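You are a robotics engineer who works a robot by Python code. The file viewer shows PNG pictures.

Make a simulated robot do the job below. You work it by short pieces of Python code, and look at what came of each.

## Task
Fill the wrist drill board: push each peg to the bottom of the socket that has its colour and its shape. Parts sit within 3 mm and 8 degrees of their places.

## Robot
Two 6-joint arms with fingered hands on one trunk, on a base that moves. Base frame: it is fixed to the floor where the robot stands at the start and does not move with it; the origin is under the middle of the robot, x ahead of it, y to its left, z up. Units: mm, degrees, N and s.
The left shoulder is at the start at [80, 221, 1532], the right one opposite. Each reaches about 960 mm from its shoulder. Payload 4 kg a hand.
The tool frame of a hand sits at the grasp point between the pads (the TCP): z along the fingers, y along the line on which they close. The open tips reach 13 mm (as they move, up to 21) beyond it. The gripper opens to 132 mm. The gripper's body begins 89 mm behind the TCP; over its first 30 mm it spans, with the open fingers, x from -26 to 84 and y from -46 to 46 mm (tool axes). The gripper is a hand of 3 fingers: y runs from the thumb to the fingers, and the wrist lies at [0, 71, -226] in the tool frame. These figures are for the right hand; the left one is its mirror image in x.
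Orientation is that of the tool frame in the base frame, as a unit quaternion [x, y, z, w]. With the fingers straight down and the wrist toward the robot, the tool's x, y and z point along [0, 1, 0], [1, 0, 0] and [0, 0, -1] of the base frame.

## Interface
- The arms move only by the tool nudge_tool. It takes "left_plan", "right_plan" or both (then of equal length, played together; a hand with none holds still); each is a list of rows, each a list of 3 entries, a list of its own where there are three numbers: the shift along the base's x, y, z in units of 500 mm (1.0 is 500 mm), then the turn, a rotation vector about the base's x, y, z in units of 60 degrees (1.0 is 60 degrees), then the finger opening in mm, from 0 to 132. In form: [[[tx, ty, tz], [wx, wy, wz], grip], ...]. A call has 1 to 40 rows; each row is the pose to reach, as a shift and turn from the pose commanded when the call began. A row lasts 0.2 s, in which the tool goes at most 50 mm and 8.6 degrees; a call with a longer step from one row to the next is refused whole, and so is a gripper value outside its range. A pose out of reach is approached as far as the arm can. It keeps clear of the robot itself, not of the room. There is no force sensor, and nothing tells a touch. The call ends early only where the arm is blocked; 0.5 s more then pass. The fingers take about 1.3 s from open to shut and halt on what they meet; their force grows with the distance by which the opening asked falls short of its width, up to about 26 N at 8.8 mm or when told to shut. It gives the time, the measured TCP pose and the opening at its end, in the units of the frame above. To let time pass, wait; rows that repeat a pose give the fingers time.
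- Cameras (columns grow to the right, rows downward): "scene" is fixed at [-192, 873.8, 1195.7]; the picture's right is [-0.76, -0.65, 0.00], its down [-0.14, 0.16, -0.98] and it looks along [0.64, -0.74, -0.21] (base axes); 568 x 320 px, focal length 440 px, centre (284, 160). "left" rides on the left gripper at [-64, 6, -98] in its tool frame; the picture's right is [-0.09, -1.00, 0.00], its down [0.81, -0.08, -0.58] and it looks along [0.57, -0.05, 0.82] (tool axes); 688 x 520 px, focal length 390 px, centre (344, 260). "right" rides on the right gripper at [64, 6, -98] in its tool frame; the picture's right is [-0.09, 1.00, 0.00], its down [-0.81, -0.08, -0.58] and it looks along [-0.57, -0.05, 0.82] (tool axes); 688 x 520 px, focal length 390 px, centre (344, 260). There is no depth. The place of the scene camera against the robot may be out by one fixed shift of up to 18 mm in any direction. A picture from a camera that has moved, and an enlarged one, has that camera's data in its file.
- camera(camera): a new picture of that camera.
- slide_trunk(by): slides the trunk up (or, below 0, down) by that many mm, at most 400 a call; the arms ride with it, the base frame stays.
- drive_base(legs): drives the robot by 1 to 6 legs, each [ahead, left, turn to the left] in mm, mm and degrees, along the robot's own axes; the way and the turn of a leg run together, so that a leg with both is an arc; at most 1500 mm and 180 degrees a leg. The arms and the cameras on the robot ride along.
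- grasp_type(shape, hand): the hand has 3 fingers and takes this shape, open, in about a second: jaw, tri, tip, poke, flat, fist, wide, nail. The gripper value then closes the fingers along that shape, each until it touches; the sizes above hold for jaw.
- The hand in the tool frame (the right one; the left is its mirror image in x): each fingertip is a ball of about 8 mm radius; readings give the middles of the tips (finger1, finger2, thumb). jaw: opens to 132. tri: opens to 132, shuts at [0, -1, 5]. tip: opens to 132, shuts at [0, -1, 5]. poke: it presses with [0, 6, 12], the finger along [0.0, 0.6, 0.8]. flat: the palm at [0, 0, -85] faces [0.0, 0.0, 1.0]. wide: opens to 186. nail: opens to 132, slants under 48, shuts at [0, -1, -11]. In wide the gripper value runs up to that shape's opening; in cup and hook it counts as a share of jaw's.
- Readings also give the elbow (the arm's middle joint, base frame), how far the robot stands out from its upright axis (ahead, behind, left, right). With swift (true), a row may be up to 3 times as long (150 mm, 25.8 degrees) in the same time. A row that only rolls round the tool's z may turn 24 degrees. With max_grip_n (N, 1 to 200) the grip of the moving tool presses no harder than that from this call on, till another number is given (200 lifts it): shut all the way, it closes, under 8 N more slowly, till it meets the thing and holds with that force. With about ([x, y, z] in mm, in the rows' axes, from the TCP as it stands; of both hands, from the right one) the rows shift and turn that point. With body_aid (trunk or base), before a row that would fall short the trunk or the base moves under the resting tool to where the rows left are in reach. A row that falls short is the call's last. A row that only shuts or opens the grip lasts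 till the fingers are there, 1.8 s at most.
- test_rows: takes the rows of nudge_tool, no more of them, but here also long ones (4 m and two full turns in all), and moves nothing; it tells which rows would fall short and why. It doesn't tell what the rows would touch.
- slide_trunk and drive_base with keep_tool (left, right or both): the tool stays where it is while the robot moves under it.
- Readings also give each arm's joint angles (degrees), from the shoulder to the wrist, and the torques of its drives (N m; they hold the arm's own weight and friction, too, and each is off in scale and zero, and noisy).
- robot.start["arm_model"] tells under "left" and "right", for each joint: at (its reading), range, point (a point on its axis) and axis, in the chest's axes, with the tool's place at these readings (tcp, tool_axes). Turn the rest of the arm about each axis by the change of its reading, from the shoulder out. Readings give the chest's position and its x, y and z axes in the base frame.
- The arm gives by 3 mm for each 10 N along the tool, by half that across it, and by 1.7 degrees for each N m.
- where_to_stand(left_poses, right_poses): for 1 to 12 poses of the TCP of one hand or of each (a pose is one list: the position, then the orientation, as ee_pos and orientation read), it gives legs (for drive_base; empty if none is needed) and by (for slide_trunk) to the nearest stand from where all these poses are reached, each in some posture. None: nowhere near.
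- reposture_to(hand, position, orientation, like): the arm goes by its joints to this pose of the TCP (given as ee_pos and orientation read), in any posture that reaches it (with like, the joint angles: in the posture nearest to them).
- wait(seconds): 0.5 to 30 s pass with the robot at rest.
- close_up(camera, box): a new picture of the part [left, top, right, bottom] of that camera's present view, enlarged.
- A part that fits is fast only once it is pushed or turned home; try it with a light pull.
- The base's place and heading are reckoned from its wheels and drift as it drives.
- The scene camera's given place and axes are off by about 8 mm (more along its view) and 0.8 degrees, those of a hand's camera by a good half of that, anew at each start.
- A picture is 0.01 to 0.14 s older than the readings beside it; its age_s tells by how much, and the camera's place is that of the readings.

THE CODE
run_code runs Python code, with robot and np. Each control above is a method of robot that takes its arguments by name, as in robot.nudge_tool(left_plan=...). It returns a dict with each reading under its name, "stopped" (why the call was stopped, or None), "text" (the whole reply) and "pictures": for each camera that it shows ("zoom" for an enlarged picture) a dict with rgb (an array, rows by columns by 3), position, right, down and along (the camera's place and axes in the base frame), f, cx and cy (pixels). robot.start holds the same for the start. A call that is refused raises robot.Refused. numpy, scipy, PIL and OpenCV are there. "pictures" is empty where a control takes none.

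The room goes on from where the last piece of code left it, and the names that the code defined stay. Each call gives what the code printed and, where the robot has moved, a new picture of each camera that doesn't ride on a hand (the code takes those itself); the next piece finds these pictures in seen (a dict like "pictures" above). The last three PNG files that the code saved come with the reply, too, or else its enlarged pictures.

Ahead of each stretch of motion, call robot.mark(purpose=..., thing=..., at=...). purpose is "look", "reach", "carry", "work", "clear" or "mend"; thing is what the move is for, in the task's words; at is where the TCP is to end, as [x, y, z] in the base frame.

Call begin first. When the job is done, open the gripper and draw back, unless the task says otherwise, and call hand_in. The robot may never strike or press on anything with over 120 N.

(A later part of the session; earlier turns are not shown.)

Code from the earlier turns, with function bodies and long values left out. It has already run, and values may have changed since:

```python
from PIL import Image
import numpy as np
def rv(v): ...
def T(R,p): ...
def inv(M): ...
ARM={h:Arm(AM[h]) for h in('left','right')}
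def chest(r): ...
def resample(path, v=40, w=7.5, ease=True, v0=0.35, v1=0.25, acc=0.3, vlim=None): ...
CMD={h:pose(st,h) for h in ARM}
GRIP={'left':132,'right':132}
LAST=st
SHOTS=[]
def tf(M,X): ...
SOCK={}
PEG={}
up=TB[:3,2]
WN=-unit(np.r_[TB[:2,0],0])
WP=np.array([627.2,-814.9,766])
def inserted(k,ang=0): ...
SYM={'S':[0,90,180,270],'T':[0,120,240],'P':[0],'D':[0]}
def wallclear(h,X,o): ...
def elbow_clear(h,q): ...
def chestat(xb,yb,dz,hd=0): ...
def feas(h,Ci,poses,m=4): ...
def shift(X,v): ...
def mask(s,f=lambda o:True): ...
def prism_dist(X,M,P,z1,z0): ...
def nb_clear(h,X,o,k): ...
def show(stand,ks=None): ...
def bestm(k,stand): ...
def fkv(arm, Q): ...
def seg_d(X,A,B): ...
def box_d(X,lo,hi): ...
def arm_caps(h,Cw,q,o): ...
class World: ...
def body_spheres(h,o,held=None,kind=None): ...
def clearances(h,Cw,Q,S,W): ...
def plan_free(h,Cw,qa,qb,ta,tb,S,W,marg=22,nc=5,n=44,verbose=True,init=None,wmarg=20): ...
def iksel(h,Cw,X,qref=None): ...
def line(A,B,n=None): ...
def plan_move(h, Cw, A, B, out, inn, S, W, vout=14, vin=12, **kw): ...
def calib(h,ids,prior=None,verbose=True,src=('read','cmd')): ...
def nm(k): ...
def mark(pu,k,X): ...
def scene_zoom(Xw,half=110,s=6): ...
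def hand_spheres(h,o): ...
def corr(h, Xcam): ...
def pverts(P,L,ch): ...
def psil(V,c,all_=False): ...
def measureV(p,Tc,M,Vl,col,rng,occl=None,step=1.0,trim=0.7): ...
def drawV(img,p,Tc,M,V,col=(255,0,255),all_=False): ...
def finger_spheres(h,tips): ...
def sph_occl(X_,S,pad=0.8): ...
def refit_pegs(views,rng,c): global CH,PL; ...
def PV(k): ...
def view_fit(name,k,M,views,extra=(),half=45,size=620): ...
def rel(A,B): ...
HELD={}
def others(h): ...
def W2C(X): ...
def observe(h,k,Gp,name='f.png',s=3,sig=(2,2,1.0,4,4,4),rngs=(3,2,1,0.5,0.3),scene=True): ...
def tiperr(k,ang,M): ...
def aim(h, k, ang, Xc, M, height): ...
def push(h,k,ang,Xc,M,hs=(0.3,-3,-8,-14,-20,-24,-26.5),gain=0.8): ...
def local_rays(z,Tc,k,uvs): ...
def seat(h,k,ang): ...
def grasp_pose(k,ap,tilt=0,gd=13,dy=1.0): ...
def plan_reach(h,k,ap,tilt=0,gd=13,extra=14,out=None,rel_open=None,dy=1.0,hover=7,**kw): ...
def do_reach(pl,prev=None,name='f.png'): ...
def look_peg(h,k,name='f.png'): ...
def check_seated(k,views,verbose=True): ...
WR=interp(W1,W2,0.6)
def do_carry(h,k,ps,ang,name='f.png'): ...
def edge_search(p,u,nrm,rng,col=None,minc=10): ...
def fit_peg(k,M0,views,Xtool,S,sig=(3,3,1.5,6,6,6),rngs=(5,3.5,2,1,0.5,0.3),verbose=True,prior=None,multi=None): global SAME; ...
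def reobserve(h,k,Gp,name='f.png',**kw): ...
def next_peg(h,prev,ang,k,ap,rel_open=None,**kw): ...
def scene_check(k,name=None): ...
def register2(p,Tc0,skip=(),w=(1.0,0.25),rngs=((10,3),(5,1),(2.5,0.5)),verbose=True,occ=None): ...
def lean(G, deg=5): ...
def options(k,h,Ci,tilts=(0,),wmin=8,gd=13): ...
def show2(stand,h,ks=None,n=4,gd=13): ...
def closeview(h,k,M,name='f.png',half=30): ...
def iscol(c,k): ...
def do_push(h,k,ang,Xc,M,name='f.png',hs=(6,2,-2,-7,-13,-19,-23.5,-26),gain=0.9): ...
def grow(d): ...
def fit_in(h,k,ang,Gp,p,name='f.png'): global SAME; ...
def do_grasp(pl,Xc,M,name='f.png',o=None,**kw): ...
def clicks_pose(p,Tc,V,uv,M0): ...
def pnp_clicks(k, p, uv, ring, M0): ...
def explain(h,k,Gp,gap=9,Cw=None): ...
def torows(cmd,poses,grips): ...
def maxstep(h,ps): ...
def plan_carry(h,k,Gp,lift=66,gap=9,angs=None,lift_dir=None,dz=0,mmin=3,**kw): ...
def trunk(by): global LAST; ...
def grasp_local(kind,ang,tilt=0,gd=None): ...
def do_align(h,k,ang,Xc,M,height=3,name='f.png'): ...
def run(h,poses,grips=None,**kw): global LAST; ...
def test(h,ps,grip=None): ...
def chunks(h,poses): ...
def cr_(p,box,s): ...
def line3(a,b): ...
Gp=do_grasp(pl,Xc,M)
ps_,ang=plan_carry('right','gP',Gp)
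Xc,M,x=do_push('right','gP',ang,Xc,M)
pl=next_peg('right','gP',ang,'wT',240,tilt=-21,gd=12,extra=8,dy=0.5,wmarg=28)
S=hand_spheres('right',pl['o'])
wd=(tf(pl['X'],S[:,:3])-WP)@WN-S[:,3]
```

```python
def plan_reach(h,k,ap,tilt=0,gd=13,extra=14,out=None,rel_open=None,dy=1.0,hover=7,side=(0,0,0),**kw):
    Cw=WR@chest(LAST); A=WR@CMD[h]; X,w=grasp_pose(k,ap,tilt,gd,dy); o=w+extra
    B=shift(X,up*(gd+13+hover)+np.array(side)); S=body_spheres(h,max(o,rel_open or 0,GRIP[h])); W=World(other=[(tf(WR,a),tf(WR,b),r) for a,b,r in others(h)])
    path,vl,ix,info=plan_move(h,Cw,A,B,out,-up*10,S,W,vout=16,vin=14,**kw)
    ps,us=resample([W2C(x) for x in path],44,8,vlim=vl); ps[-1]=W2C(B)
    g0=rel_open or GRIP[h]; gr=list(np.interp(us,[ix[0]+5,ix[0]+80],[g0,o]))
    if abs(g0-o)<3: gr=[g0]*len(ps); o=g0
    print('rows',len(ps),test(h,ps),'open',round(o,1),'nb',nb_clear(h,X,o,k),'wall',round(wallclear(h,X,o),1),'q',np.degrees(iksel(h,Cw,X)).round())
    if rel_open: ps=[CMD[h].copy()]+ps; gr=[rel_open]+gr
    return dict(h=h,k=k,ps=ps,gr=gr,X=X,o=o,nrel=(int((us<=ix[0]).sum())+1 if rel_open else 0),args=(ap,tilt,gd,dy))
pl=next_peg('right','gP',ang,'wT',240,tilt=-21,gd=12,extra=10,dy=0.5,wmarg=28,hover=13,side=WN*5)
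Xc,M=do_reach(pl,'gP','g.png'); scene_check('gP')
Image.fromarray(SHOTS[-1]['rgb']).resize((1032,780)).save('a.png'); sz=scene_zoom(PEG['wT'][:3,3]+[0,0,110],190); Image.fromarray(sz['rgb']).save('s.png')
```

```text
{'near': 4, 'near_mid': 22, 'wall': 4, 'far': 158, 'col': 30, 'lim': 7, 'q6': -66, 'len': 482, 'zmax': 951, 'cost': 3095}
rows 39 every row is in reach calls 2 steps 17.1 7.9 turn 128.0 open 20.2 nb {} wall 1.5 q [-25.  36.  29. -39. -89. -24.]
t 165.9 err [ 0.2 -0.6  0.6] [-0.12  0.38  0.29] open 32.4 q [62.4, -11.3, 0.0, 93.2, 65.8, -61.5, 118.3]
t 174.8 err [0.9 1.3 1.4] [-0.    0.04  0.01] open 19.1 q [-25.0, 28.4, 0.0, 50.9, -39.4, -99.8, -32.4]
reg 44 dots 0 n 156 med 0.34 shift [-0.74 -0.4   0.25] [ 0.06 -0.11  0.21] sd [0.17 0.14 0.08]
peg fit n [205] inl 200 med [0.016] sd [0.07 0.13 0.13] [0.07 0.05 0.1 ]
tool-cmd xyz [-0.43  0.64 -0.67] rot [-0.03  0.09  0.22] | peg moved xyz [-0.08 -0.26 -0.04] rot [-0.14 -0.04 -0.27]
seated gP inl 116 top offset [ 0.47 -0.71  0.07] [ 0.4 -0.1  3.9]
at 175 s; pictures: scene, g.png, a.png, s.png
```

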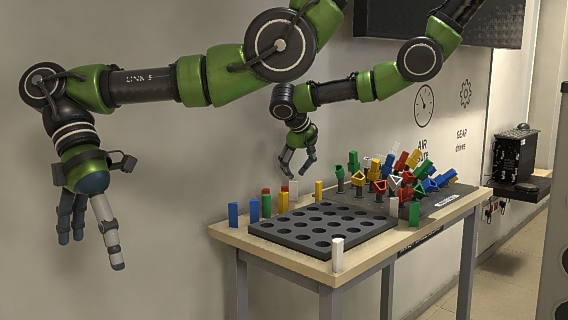

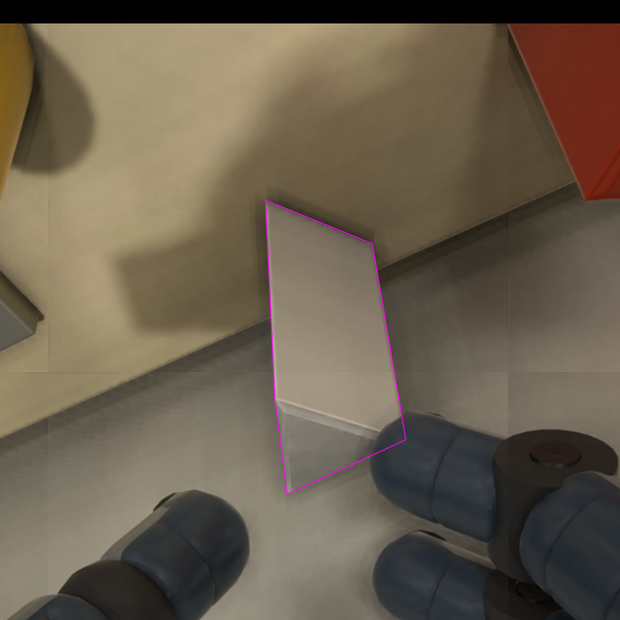

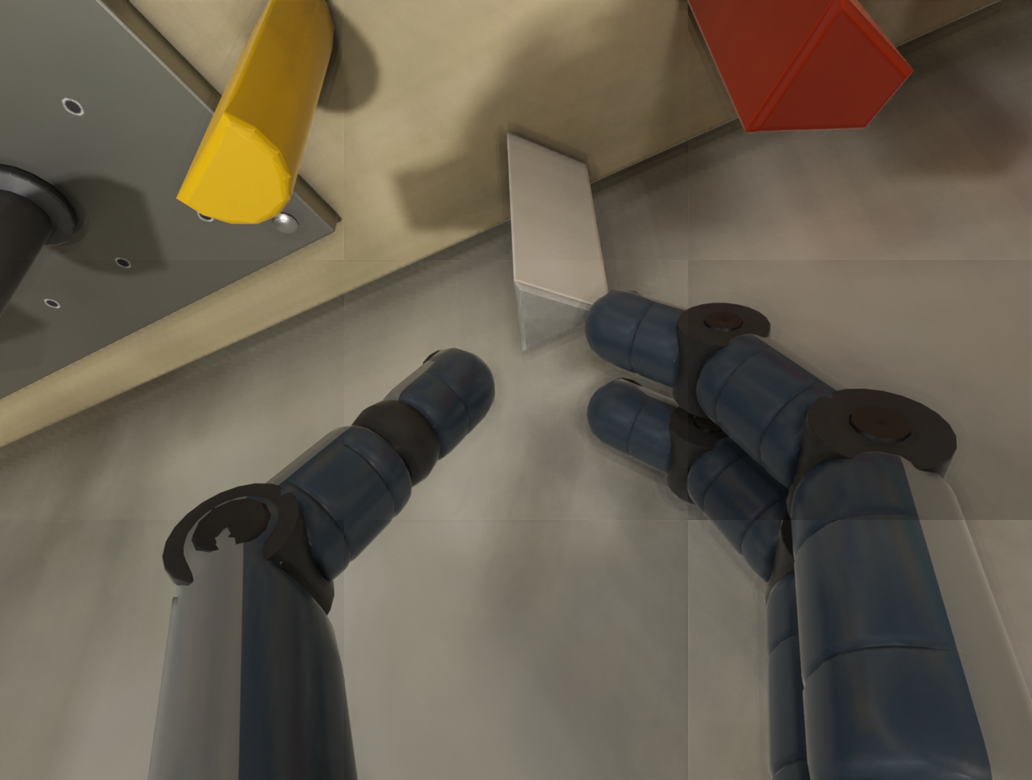

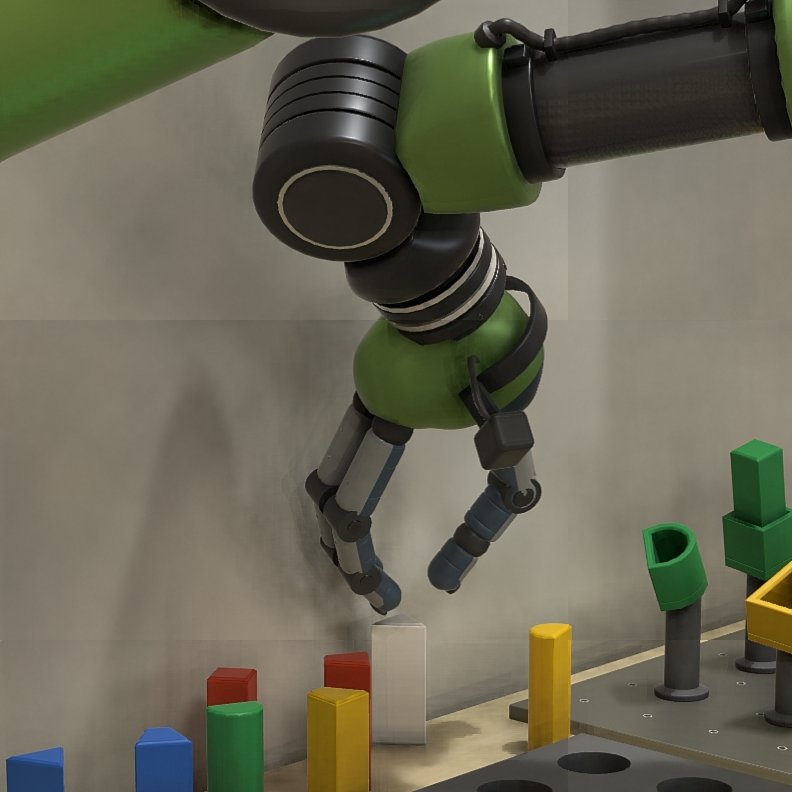

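```python
def do_grasp(pl,Xc,M,name='f.png',o=None,ts=(0.13,0.4,0.72,0.93,1.0),**kw):
    h,k=pl['h'],pl['k']; ap,tilt,gd,dy=pl['args']; G,rev,w=grasp_local(k[1],ap,tilt,gd); X=M@G@T(np.eye(3),[0,-dy,0])
    Xg=corr(h,W2C(Xc))(W2C(X)); A=CMD[h]; upc=inv(WR)[:3,:3]@up; dz=(A[:3,3]-Xg[:3,3])@upc
    ps=[shift(Xg,upc*dz*(1-t)) for t in ts]
    mark('reach',k,Xg); r=run(h,ps+[Xg],[o or GRIP[h]]*len(ps)+[0],**kw); print(r[h+'_fingertips'])
    Gp=inv(X)@M; HELD[h]=(k,Gp)
    Xc,M=observe(h,k,Gp,name,sig=(3,3,1.5,6,6,8),rngs=(5,3.5,2,1,0.5,0.3)); Gp=inv(Xc)@M; HELD[h]=(k,Gp); return Gp
Gp=do_grasp(pl,Xc,M,ts=(0.1,0.3,0.55,0.78,0.94,1.0)); print(Gp.round(2))
explain('right','wT',Gp)
```

```text
t 178.6 err [0.5 0.1 2.2] [ 0.12  0.33 -0.02] open 4.6 q [-24.6, 33.5, 0.0, 35.3, -38.8, -91.5, -26.0]
[[11.2, 9.9, 5.6], [-11.2, 8.7, 4.4], [-0.2, -10.4, 2.9]]
reg 45 dots 0 n 154 med 0.39 shift [-0.14 -1.18  0.25] [-0.08 -0.09  0.13] sd [0.17 0.08 0.03]
starts [(np.int64(184), 0.0), (np.int64(184), 0.6), (np.int64(180), 0.1), (np.int64(167), 0.1), (np.int64(162), 0.4), (np.int64(138), 5.9), (np.int64(101), 10.3)]
peg fit n [119, 161] inl 179 med [0.031, 0.199] sd [0.1  0.13 0.09] [0.12 0.09 0.14]
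tool-cmd xyz [-0.48 -0.01 -1.16] rot [0.03 0.26 0.17] | slip xyz [ 0.73 -0.55  0.84] rot [-6.12 12.53 -3.65]
[[  0.47   0.87  -0.17  -3.03]
 [  0.88  -0.45   0.14   5.97]
 [  0.05  -0.21  -0.98 -12.38]
 [  0.     0.     0.     1.  ]]
0 [[9.0, -26.0, 113.0, 26.0, -58.0, 91.0], [9.0, -26.0, 113.0, -154.0, 58.0, -89.0]] wall 212
0 [[6.0, -30.0, 121.0, 23.0, -61.0, 95.0], [6.0, -30.0, 121.0, -157.0, 61.0, -85.0]] wall 233
120 [[-14.0, -23.0, 107.0, -25.0, -94.0, 19.0], [-14.0, -23.0, 107.0, 155.0, 94.0, -161.0]] wall 234
120 [[-18.0, -26.0, 115.0, -25.0, -100.0, 21.0], [-18.0, -26.0, 115.0, 155.0, 100.0, -159.0]] wall 255
240 [[-4.0, -33.0, 108.0, -72.0, -38.0, -70.0], [-4.0, -33.0, 108.0, 108.0, 38.0, 110.0]] wall 236
240 [[-11.0, -38.0, 116.0, -69.0, -45.0, -72.0], [-11.0, -38.0, 116.0, 111.0, 45.0, 108.0]] wall 258
at 179 s; pictures: scene, f.png
```

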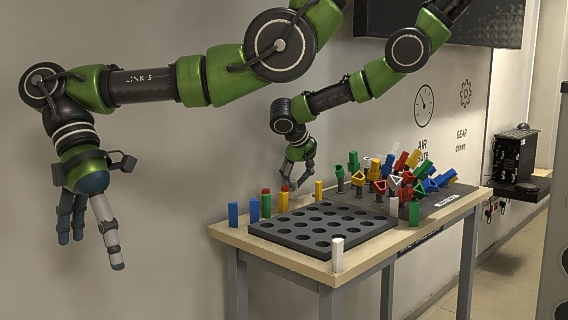

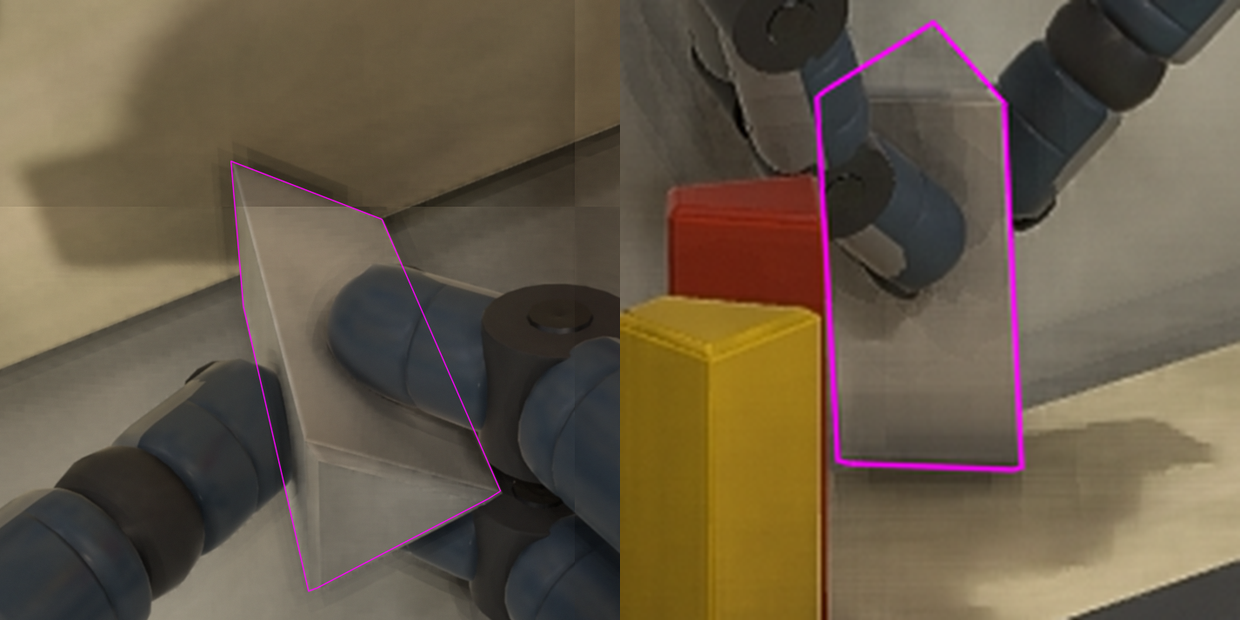

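```python
ps_,ang=plan_carry('right','wT',Gp,lift=66,lift_dir=up+0.3*WN,angs=[240],gap=12)
print([x[:3,3].round().tolist() for x in ps_])
Xc,M,x=do_carry('right','wT',ps_,ang)
```

```text
option 240 q [ -4. -33. 108. -72. -38. -70.] margin 28 wall 236
{'near': 4, 'near_mid': 22, 'wall': 21, 'far': 142, 'col': 75, 'lim': 8, 'q6': -46, 'len': 323, 'zmax': 960, 'cost': 299}
ang 240 rows 17 every row is in reach calls 1 steps 39.4 7.7 turn 64.0 near at bottom {}
[[618.0, -90.0, 857.0], [615.0, -90.0, 870.0], [610.0, -90.0, 886.0], [605.0, -89.0, 903.0], [597.0, -90.0, 921.0], [578.0, -101.0, 935.0], [550.0, -119.0, 944.0], [518.0, -142.0, 951.0], [487.0, -163.0, 955.0], [456.0, -183.0, 960.0], [429.0, -202.0, 960.0], [405.0, -219.0, 956.0], [383.0, -236.0, 950.0], [368.0, -251.0, 941.0], [361.0, -261.0, 931.0], [364.0, -265.0, 922.0], [366.0, -266.0, 918.0]]
t 183.5 err [ 1.  -0.7  1.7] [ 0.2  -0.01 -0.14] open 4.6 q [-9.4, -37.2, 0.0, 114.8, -69.7, -43.9, -72.0]
[[12.5, 10.4, 4.7], [-11.2, 8.7, 4.4], [-0.2, -10.4, 2.9]]
reg 46 dots 11 n 662 med 0.32 shift [ 0.51 -0.98  0.01] [ 0.03 -0.02 -0.13] sd [0.05 0.04 0.03]
starts [(np.int64(218), 0.0), (np.int64(218), 0.0), (np.int64(217), 0.0), (np.int64(217), 0.0), (np.int64(212), 0.7), (np.int64(195), 1.0), (np.int64(193), 1.1)]
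peg fit n [105, 135] inl 223 med [0.019, 0.057] sd [0.05 0.08 0.05] [0.09 0.05 0.13]
tool-cmd xyz [-0.06 -1.2  -0.25] rot [ 0.01 -0.02  0.13] | slip xyz [ 0.21 -0.1   1.04] rot [-2.01  0.77  0.02]
tip in socket frame [-1.48 -1.11 13.16] rot [-2.02  0.77 -0.11]
at 183 s; pictures: scene, f.png
```

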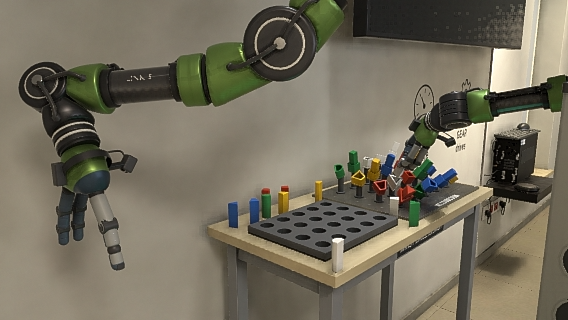

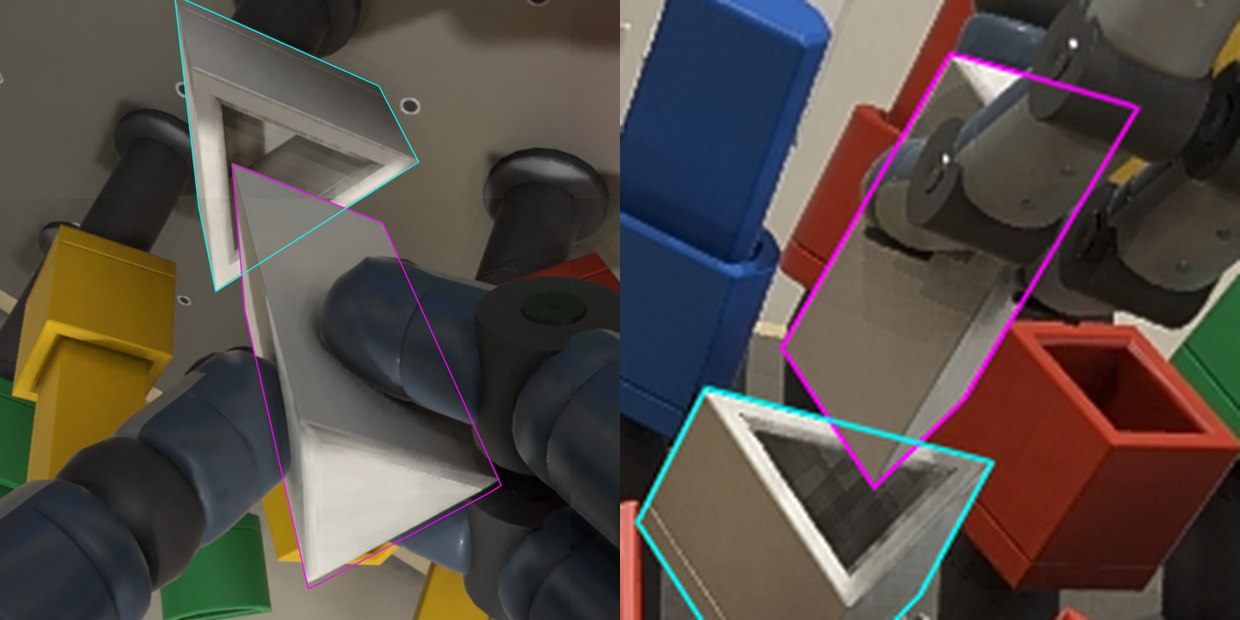

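```python
Xc,M,x=do_push('right','wT',ang,Xc,M,hs=(10,6,2,-2,-7,-13,-19,-23.5,-26),gain=0.9)
```

```text
t 185.6 err [ 0.7 -0.6  3.5] [-0.13  0.24 -0.08] open 4.8 q [-6.7, -32.3, 0.0, 107.5, -71.3, -42.4, -71.8]
[[11.3, 9.2, 4.8], [-12.1, 8.3, 4.8], [-0.2, -10.4, 2.9]]
reg 47 dots 10 n 626 med 0.34 shift [ 1.33 -0.62  0.28] [-0.11 -0.07 -0.01] sd [0.04 0.03 0.02]
if it did not slip: tip in socket frame [ -0.62  -0.75 -24.04] rot [-0.01  0.03  0.13]
inliers/depth [(52, -24.5), (52, -24.4), (49, -24.3), (47, -24.6), (46, -23.5), (21, -24.1)]
tool-cmd xyz [-1.26 -1.02 -2.07] rot [0.03 0.18 0.01]
tip in socket frame [ -0.83  -0.69 -24.53] rot [-0.11  0.06 -0.01]
at 186 s; pictures: scene, f.png
```

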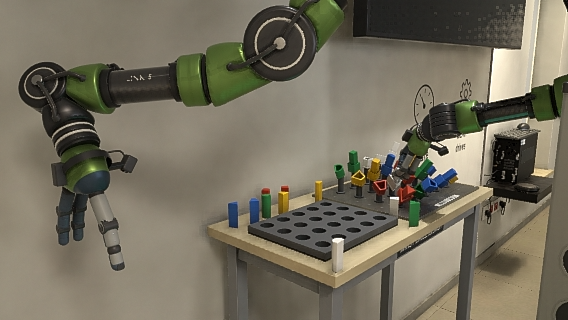

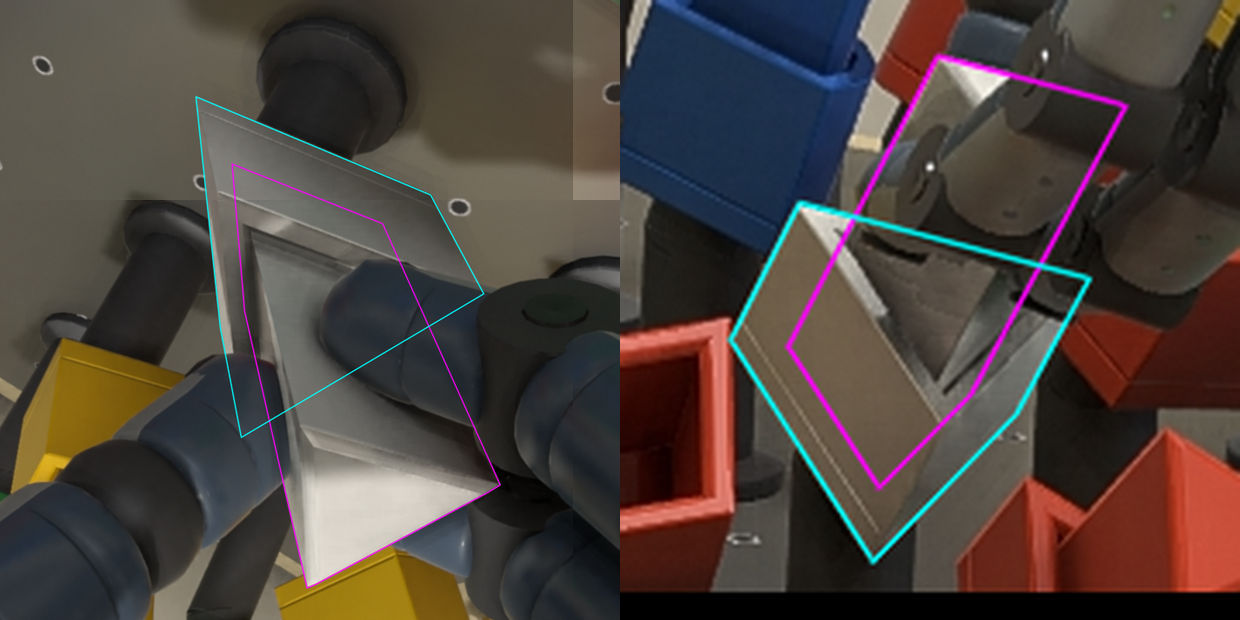

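```python
pl=next_peg('right','wT',ang,'gD',0,rel_open=24,extra=11,dy=0.5,gd=12)
assert min(list(nb_clear('right',pl['X'],pl['o'],'gD').values())+[9])>1.5
Xc,M=do_reach(pl,'wT','g.png'); scene_check('wT')
assert np.linalg.norm(M[:3,3]-PEG['gD'][:3,3])<2.5
Gp=do_grasp(pl,Xc,M); print(Gp.round(2))
ps_,ang=plan_carry('right','gD',Gp)
```

```text
{'near': 3, 'near_mid': 27, 'wall': 22, 'far': 150, 'col': 70, 'lim': 30, 'q6': -47, 'len': 422, 'zmax': 931, 'cost': 307}
rows 17 every row is in reach calls 1 steps 42.4 4.2 turn 39.0 open 24 nb {'rS': np.float64(5.0)} wall 22.1 q [-37.  32.  39. -42. -59. -98.]
t 187.0 err [ 2.2 -1.1  1.8] [-0.13  0.24 -0.08] open 25.0 q [-6.5, -32.2, 0.0, 107.2, -71.5, -42.1, -71.5]
t 190.9 err [0.9 0.4 0.4] [ 0.04  0.03 -0.2 ] open 24.4 q [-36.6, 28.3, 0.0, 52.8, -38.9, -66.4, -104.7]
reg 48 dots 0 n 339 med 0.35 shift [-0.15  0.12 -0.87] [0.09 0.03 0.16] sd [0.11 0.09 0.04]
peg fit n [200] inl 196 med [0.03] sd [0.11 0.02 0.16] [0.04 0.08 0.14]
tool-cmd xyz [-0.24 -0.63 -1.07] rot [-0.17  0.05  0.32] | peg moved xyz [ 0.24  0.   -0.34] rot [-0.   -0.09  0.29]
seated wT inl 110 top offset [ 0.26 -0.46 -0.61] [ 1.   0.8 -1.2]
t 194.3 err [0.5 0.2 1.8] [ 0.09  0.3  -0.3 ] open 10.1 q [-36.8, 30.8, 0.0, 42.9, -41.2, -60.5, -99.7]
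[[11.7, 11.8, 5.1], [-12.3, 9.9, 4.7], [0.2, -11.2, 3.1]]
reg 49 dots 0 n 221 med 0.26 shift [0.43 0.44 0.12] [ 0.16 -0.06  0.13] sd [0.09 0.07 0.04]
starts [(np.int64(197), 0.0), (np.int64(197), 0.0), (np.int64(196), 0.0), (np.int64(196), 0.0), (np.int64(196), 0.0), (np.int64(196), 0.0), (np.int64(117), 0.7)]
peg fit n [137, 90] inl 195 med [0.025, 0.051] sd [0.09 0.02 0.06] [0.05 0.11 0.13]
tool-cmd xyz [-0.56 -0.14 -1.75] rot [-0.36  0.22  0.45] | slip xyz [-0.85  0.95  1.66] rot [-5.41 -1.14  3.32]
[[ -1.     0.06   0.02   1.25]
 [  0.06   0.99   0.09   4.46]
 [ -0.02   0.09  -1.   -13.58]
 [  0.     0.     0.     1.  ]]
  option 0 q [-17.   7.  84. -18. -64. 157.] margin 14 wall 42
{'near': 3, 'near_mid': 22, 'wall': 24, 'far': 155, 'col': 118, 'lim': 14, 'q6': -70, 'len': 271, 'zmax': 953, 'cost': 3408}
ang 0 rows 43 every row is in reach calls 2 steps 35.6 15.8 turn 123.0 near at bottom {}
at 194 s; pictures: scene, g.png, f.png
```

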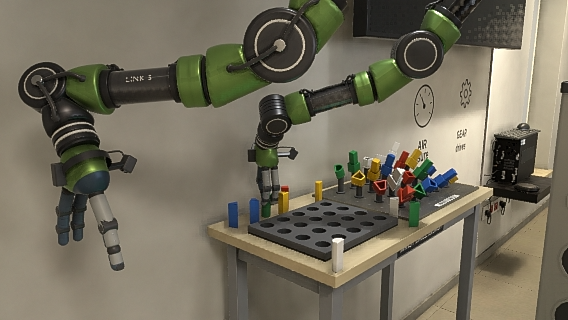

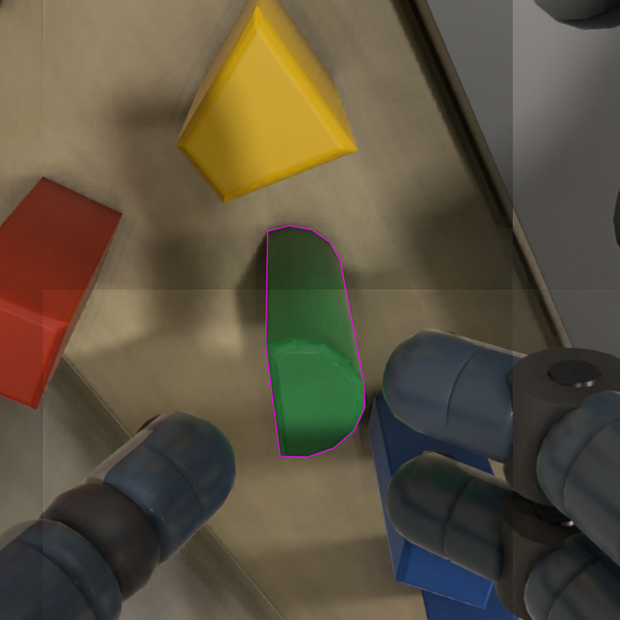

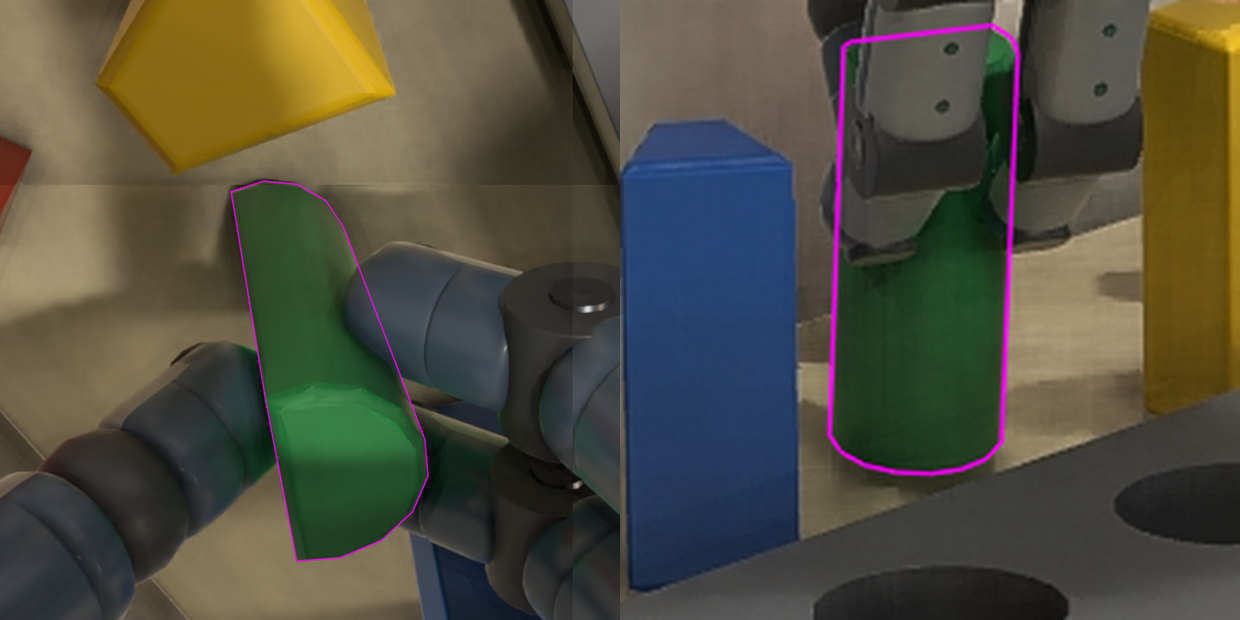

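```python
print(test('right',ps_)); print([x[:3,3].round().tolist() for x in ps_[::3]])
Xc,M,x=do_carry('right','gD',ps_,ang)
```

```text
every row is in reach calls 2 steps 17.8 7.9 turn 131.0
[[579.0, 74.0, 857.0], [579.0, 74.0, 907.0], [560.0, 65.0, 923.0], [545.0, 51.0, 930.0], [542.0, 35.0, 934.0], [544.0, 17.0, 935.0], [544.0, -4.0, 938.0], [543.0, -27.0, 941.0], [543.0, -51.0, 944.0], [543.0, -74.0, 946.0], [543.0, -95.0, 949.0], [543.0, -117.0, 952.0], [543.0, -139.0, 953.0], [544.0, -159.0, 953.0], [546.0, -175.0, 939.0]]
t 203.9 err [1.  1.3 2. ] [-0.14  0.29  0.09] open 10.0 q [-19.0, 7.9, 0.0, 89.2, -18.9, -70.0, 157.6]
[[11.7, 11.8, 5.1], [-12.2, 11.3, 3.3], [-0.1, -11.3, 2.6]]
reg 50 dots 6 n 581 med 0.35 shift [ 0.03 -0.2  -0.6 ] [ 0.07 -0.05  0.01] sd [0.05 0.07 0.05]
starts [(np.int64(282), 0.0), (np.int64(282), 0.0), (np.int64(281), 0.0), (np.int64(281), 0.0), (np.int64(280), 0.0), (np.int64(280), 0.0), (np.int64(279), 0.1)]
peg fit n [145, 164] inl 279 med [0.049, 0.029] sd [0.08 0.02 0.06] [0.03 0.1  0.09]
tool-cmd xyz [ 1.2  -0.81 -2.73] rot [-0.21  0.09 -0.2 ] | slip xyz [ 0.02 -0.42 -0.32] rot [1.52 0.31 0.27]
tip in socket frame [-1.49 -0.08 11.39] rot [1.74 0.37 0.48]
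at 204 s; pictures: scene, f.png
```

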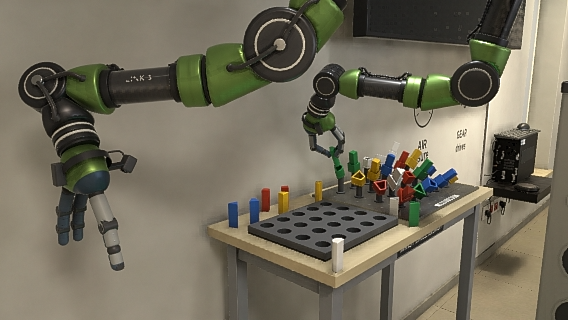

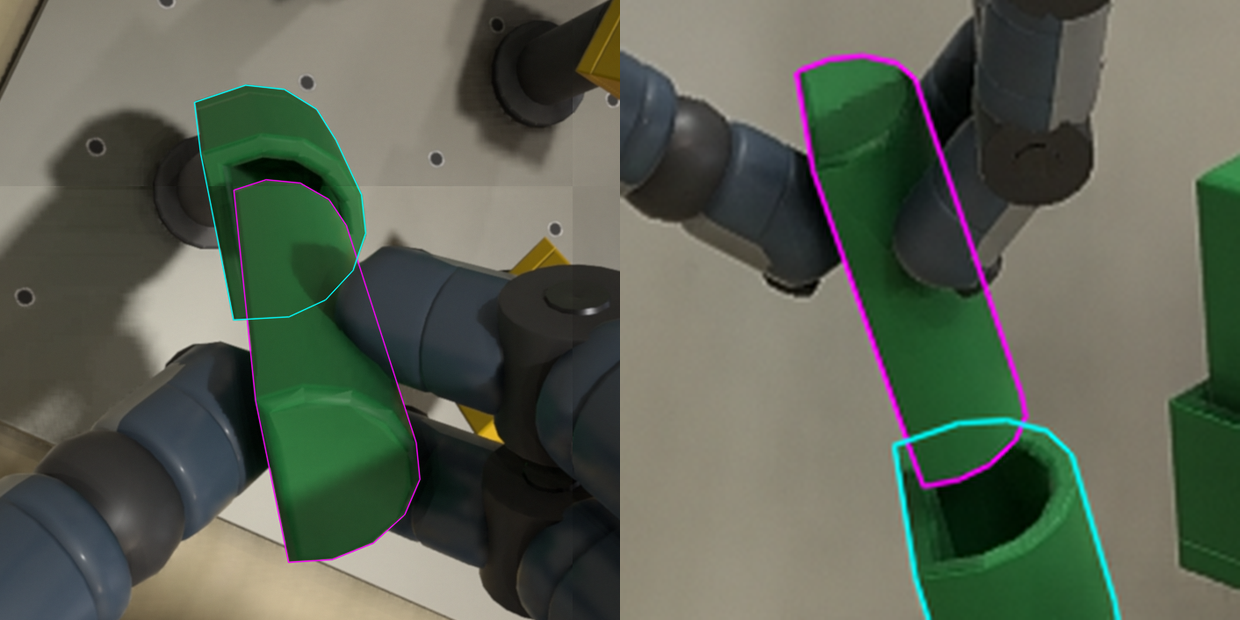

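```python
Xc,M,x=do_push('right','gD',ang,Xc,M,hs=(8,3,-2,-7,-13,-19,-23.5,-26))
assert x[2]<-23.2
seat('right','gD',ang)
Ci=inv(WR@chest(LAST))
for tl in(-6,-10,-14,-20):
    G,_,w=grasp_local('S',90,tl,12); X=PEG['rS']@G; print(tl,'wall',round(wallclear('right',X,28),1),nb_clear('right',X,28,'rS'),[np.degrees(q).round() for q in ARM['right'].ik(Ci@X,0) if q[4]<0])
    for sl in(-14,14):
        Cn=T(np.eye(3),[0,0,5]); g=Cn@T(rv([0,0,np.radians(sl)]),[0,0,0])@inv(Cn)@lean(G,8)
        print('    slip',sl,[(a,np.degrees(f[0][5]).round(),round(f[1])) for a in SYM['S'] for f in [feas('right',Ci,[inserted('rS',a)@inv(g),shift(inserted('rS',a)@inv(g),SOCK['rS'][:3,2]*43)],2)] if f])
```

```text
t 205.9 err [0.  0.5 4.8] [-0.28 -0.16 -0.13] open 10.1 q [-16.2, 6.2, 0.0, 86.3, -17.6, -63.0, 157.0]
[[11.7, 11.8, 5.1], [-12.2, 11.3, 3.3], [-0.1, -11.3, 2.6]]
reg 51 dots 2 n 349 med 0.44 shift [-1.16  0.59  0.19] [-0.02 -0.09 -0.04] sd [0.06 0.08 0.08]
if it did not slip: tip in socket frame [ -0.44   0.36 -24.24] rot [-0.03  0.25 -0.36]
inliers/depth [(174, -24.2), (170, -24.1), (169, -24.1), (169, -24.1), (162, -24.0), (51, -23.5)]
tool-cmd xyz [ 1.37 -0.25 -4.45] rot [-0.    0.26  0.22]
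tip in socket frame [ -1.18   0.34 -24.19] rot [-0.05  1.3  -0.08]
-6 wall 1.9 {} [array([-32.,  43.,  20., -45., -66., -67.])]
    slip -14 []
    slip 14 [(90, np.float64(48.0), 14)]
-10 wall 4.8 {} [array([-32.,  35.,  34., -44., -67., -68.])]
    slip -14 [(90, np.float64(69.0), 27)]
    slip 14 [(90, np.float64(51.0), 11)]
-14 wall 7.6 {} [array([-32.,  31.,  41., -45., -66., -67.])]
    slip -14 [(90, np.float64(73.0), 24)]
    slip 14 [(0, np.float64(105.0), 39), (90, np.float64(54.0), 8)]
-20 wall 11.7 {} [array([-32.,  26.,  48., -46., -64., -64.])]
    slip -14 [(0, np.float64(135.0), 34), (90, np.float64(79.0), 20)]
    slip 14 [(0, np.float64(105.0), 40), (90, np.float64(59.0), 3), (180, np.float64(2.0), 16)]
at 206 s; pictures: scene, f.png
```

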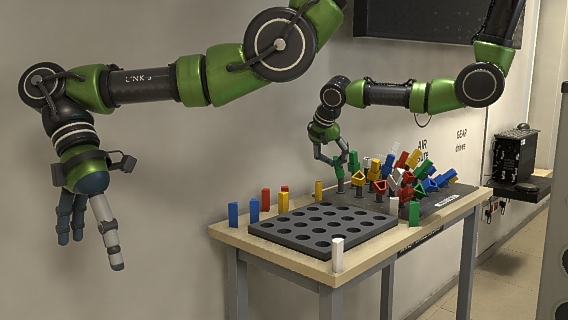

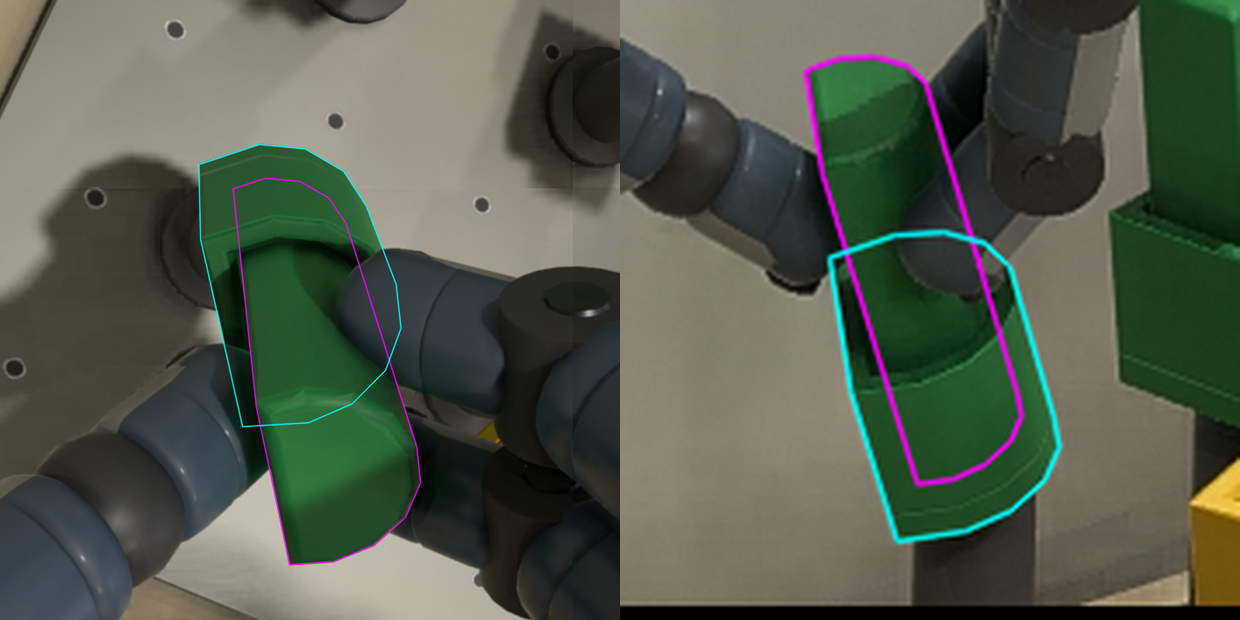

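```python
pl=next_peg('right','gD',ang,'wD',0,rel_open=25,extra=13,dy=0.5,gd=13)
Xc,M=do_reach(pl,'gD','g.png'); scene_check('gD')
assert np.linalg.norm(M[:3,3]-PEG['wD'][:3,3])<3
Gp=do_grasp(pl,Xc,M); print(Gp.round(2))
ps_,ang=plan_carry('right','wD',Gp)
```

```text
{'near': 4, 'near_mid': 39, 'wall': 48, 'far': 61, 'col': 124, 'lim': 7, 'q6': -67, 'len': 487, 'zmax': 941, 'cost': 1025}
rows 24 every row is in reach calls 1 steps 26.0 7.9 turn 149.0 open 25 nb {} wall 258.8 q [ -59.   21.   58.   34. -101.   58.]
t 207.4 err [ 0.8 -0.2  3.8] [-0.29 -0.13 -0.03] open 24.3 q [-16.2, 6.1, 0.0, 86.1, -17.7, -62.9, 157.0]
t 212.7 err [1.3 0.8 1.5] [-0.13  0.02  0.12] open 24.2 q [-59.4, 19.2, 0.0, 66.9, 34.7, -106.6, 62.3]
reg 52 dots 0 n 22 med 1.4 shift [-0.9  -0.3  -0.11] [ 0.05 -0.15 -0.  ] sd [0.53 0.55 0.75]
peg fit n [195] inl 186 med [0.03] sd [0.11 0.02 0.16] [0.04 0.08 0.15]
tool-cmd xyz [ 1.24  0.15 -1.32] rot [ 0.14 -0.07 -0.03] | peg moved xyz [-0.37  0.39 -0.08] rot [ 0.   -0.04  3.57]
seated gD inl 12 top offset [ 0.04 -0.93 -0.25] [ 0.7 -0.1  0.6]
t 215.3 err [ 0.1 -0.4  1.8] [ 0.01  0.01 -0.26] open 8.3 q [-59.6, 21.0, 0.0, 58.2, 32.6, -102.3, 55.7]
[[12.0, 13.8, 4.7], [-12.1, 12.9, 4.9], [0.5, -10.4, 3.6]]
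reg 53 dots 0 n 1 med 0.0 shift [0. 0. 0.] [0. 0. 0.] sd [1. 1. 1.]
starts [(np.int64(228), 0.0), (np.int64(201), 0.1), (np.int64(200), 0.1), (np.int64(198), 0.1), (np.int64(198), 0.1), (np.int64(113), 0.8), (np.int64(112), 0.8)]
peg fit n [92, 137] inl 200 med [0.045, 0.036] sd [0.1  0.04 0.05] [0.05 0.12 0.15]
tool-cmd xyz [-0.42  0.03 -1.77] rot [0.   0.01 0.26] | slip xyz [-0.75  2.62  0.55] rot [-5.87 -1.29  3.4 ]
[[ -1.     0.06   0.03   1.21]
 [  0.06   0.99   0.1    6.27]
 [ -0.02   0.1   -0.99 -13.45]
 [  0.     0.     0.     1.  ]]
  option 0 q [  32.   16.   77.    3.  -64. -161.] margin 10 wall 51
{'near': 3, 'near_mid': 21, 'wall': 57, 'far': 36, 'col': 37, 'lim': 3, 'q6': -71, 'len': 746, 'zmax': 987, 'cost': 1673}
ang 0 rows 27 every row is in reach calls 1 steps 43.6 8.5 turn 129.0 near at bottom {}
at 215 s; pictures: scene, g.png, f.png
```

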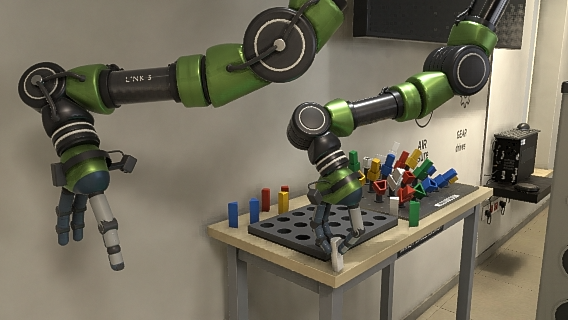

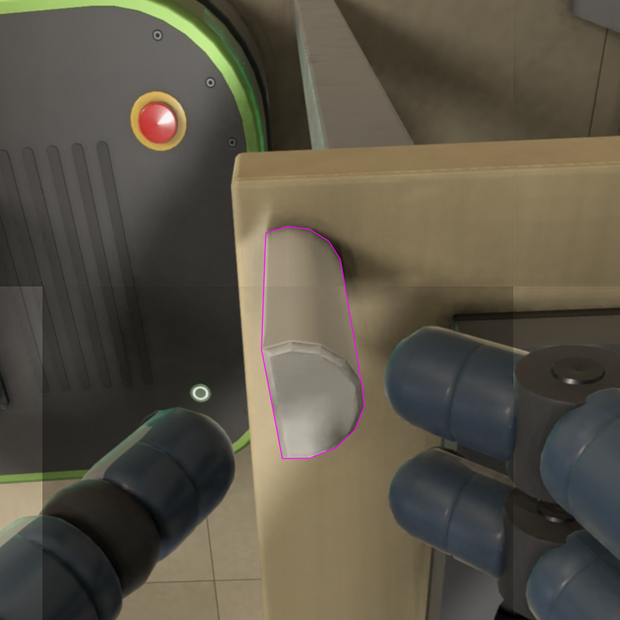

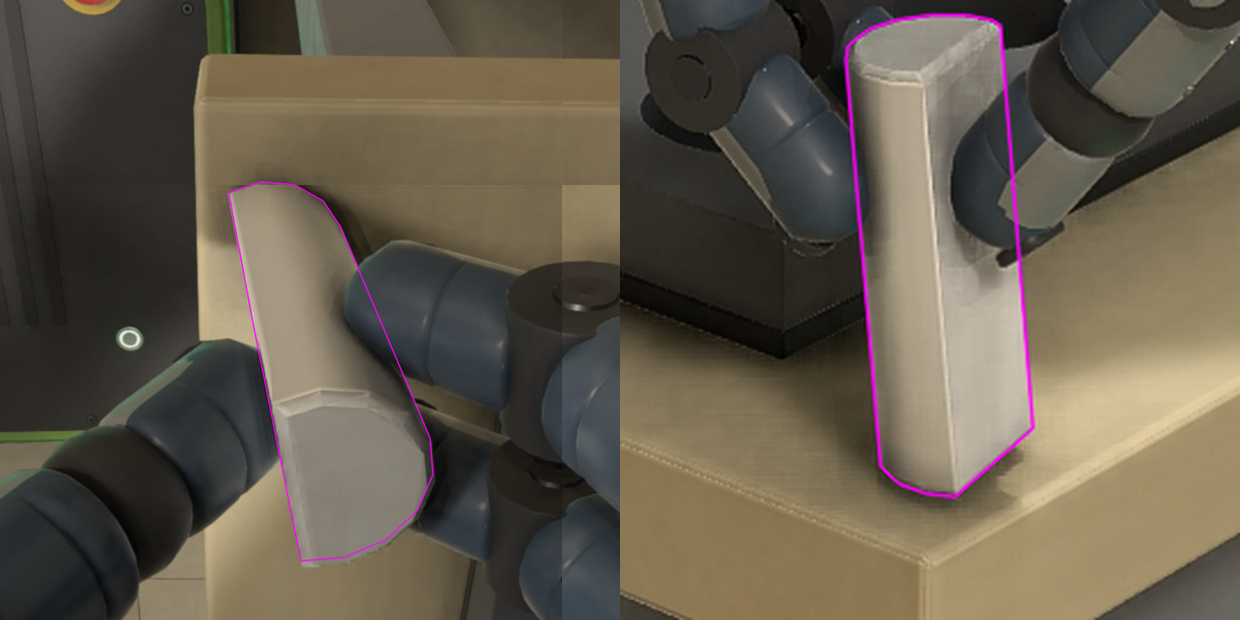

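```python
Xc,M,x=do_carry('right','wD',ps_,ang)
```

```text
t 221.7 err [0.2 0.  2.7] [-0.04  0.11 -0.27] open 7.7 q [32.7, 15.9, 0.0, 83.6, 3.4, -70.1, -161.5]
[[12.3, 13.2, 5.1], [-12.2, 10.9, 4.9], [0.5, -10.4, 3.6]]
reg 54 dots 12 n 443 med 0.43 shift [-0.58  0.1   0.38] [ 0.11 -0.12 -0.14] sd [0.06 0.05 0.06]
starts [(np.int64(221), 0.0), (np.int64(221), 0.0), (np.int64(220), 0.0), (np.int64(220), 0.0), (np.int64(220), 0.0), (np.int64(220), 0.0), (np.int64(220), 0.0)]
peg fit n [152, 107] inl 220 med [0.028, 0.03] sd [0.08 0.02 0.04] [0.04 0.09 0.12]
tool-cmd xyz [-0.75 -0.38 -2.1 ] rot [0.19 0.18 0.24] | slip xyz [ 0.21 -0.38  0.62] rot [ 1.48  0.53 -0.73]
tip in socket frame [ 0.42 -0.03 11.65] rot [ 1.3   0.74 -0.95]
at 222 s; pictures: scene, f.png
```

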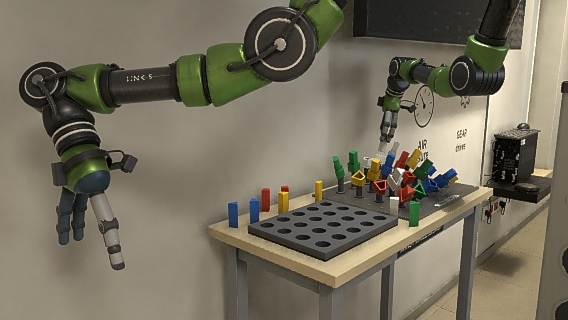

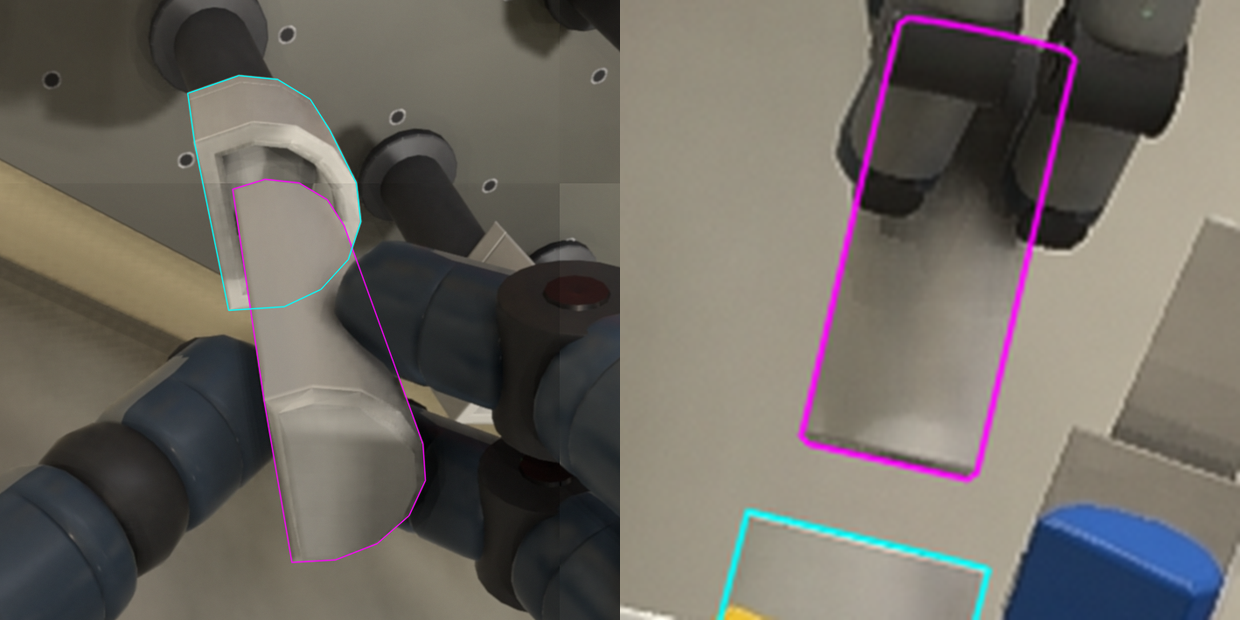

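```python
Xc,M,x=do_push('right','wD',ang,Xc,M,hs=(8,3,-2,-7,-13,-19,-23.5,-26))
assert x[2]<-23.2
DX=0.7
pl=next_peg('right','wD',ang,'rS',90,rel_open=24,tilt=-14,extra=10,dy=0,gd=13,hover=11,side=WN*3,wmarg=28)
print([x[:3,3].round().tolist() for x in pl['ps']])
```

```text
t 223.7 err [ 2.3 -1.   3.3] [-0.02  0.22 -0.1 ] open 7.8 q [31.9, 14.7, 0.0, 79.2, 4.0, -63.2, -161.6]
[[12.3, 13.2, 5.1], [-12.2, 10.9, 4.9], [0.3, -9.6, 3.5]]
reg 55 dots 9 n 327 med 0.46 shift [ 1.52 -0.78 -0.93] [-0.08 -0.11 -0.02] sd [0.05 0.05 0.07]
if it did not slip: tip in socket frame [  0.26   0.2  -24.25] rot [ 0.3  -0.04 -0.08]
inliers/depth [(89, -24.7), (84, -24.1), (78, -24.3), (58, -24.3), (44, -23.4), (29, -24.2)]
tool-cmd xyz [-0.87 -0.22 -3.81] rot [0.01 0.08 0.21]
tip in socket frame [ -0.43   0.03 -24.71] rot [0.42 1.48 0.87]
{'near': 5, 'near_mid': 21, 'wall': 11, 'far': 35, 'col': 155, 'lim': 10, 'q6': -67, 'len': 543, 'zmax': 978, 'cost': 423}
rows 20 every row is in reach calls 1 steps 42.1 2.0 turn 18.0 open 28.3 nb {} wall 8.1 q [-32.  31.  41. -45. -66. -67.]
[[539.0, -452.0, 911.0], [539.0, -454.0, 919.0], [537.0, -457.0, 930.0], [536.0, -461.0, 946.0], [537.0, -449.0, 963.0], [540.0, -422.0, 974.0], [543.0, -384.0, 978.0], [544.0, -341.0, 977.0], [546.0, -299.0, 974.0], [548.0, -257.0, 972.0], [551.0, -216.0, 968.0], [555.0, -174.0, 962.0], [558.0, -133.0, 953.0], [560.0, -92.0, 943.0], [562.0, -52.0, 931.0], [572.0, -18.0, 921.0], [587.0, 6.0, 913.0], [602.0, 23.0, 908.0], [613.0, 33.0, 900.0], [614.0, 35.0, 891.0], [614.0, 34.0, 885.0]]
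at 224 s; pictures: scene, f.png
```

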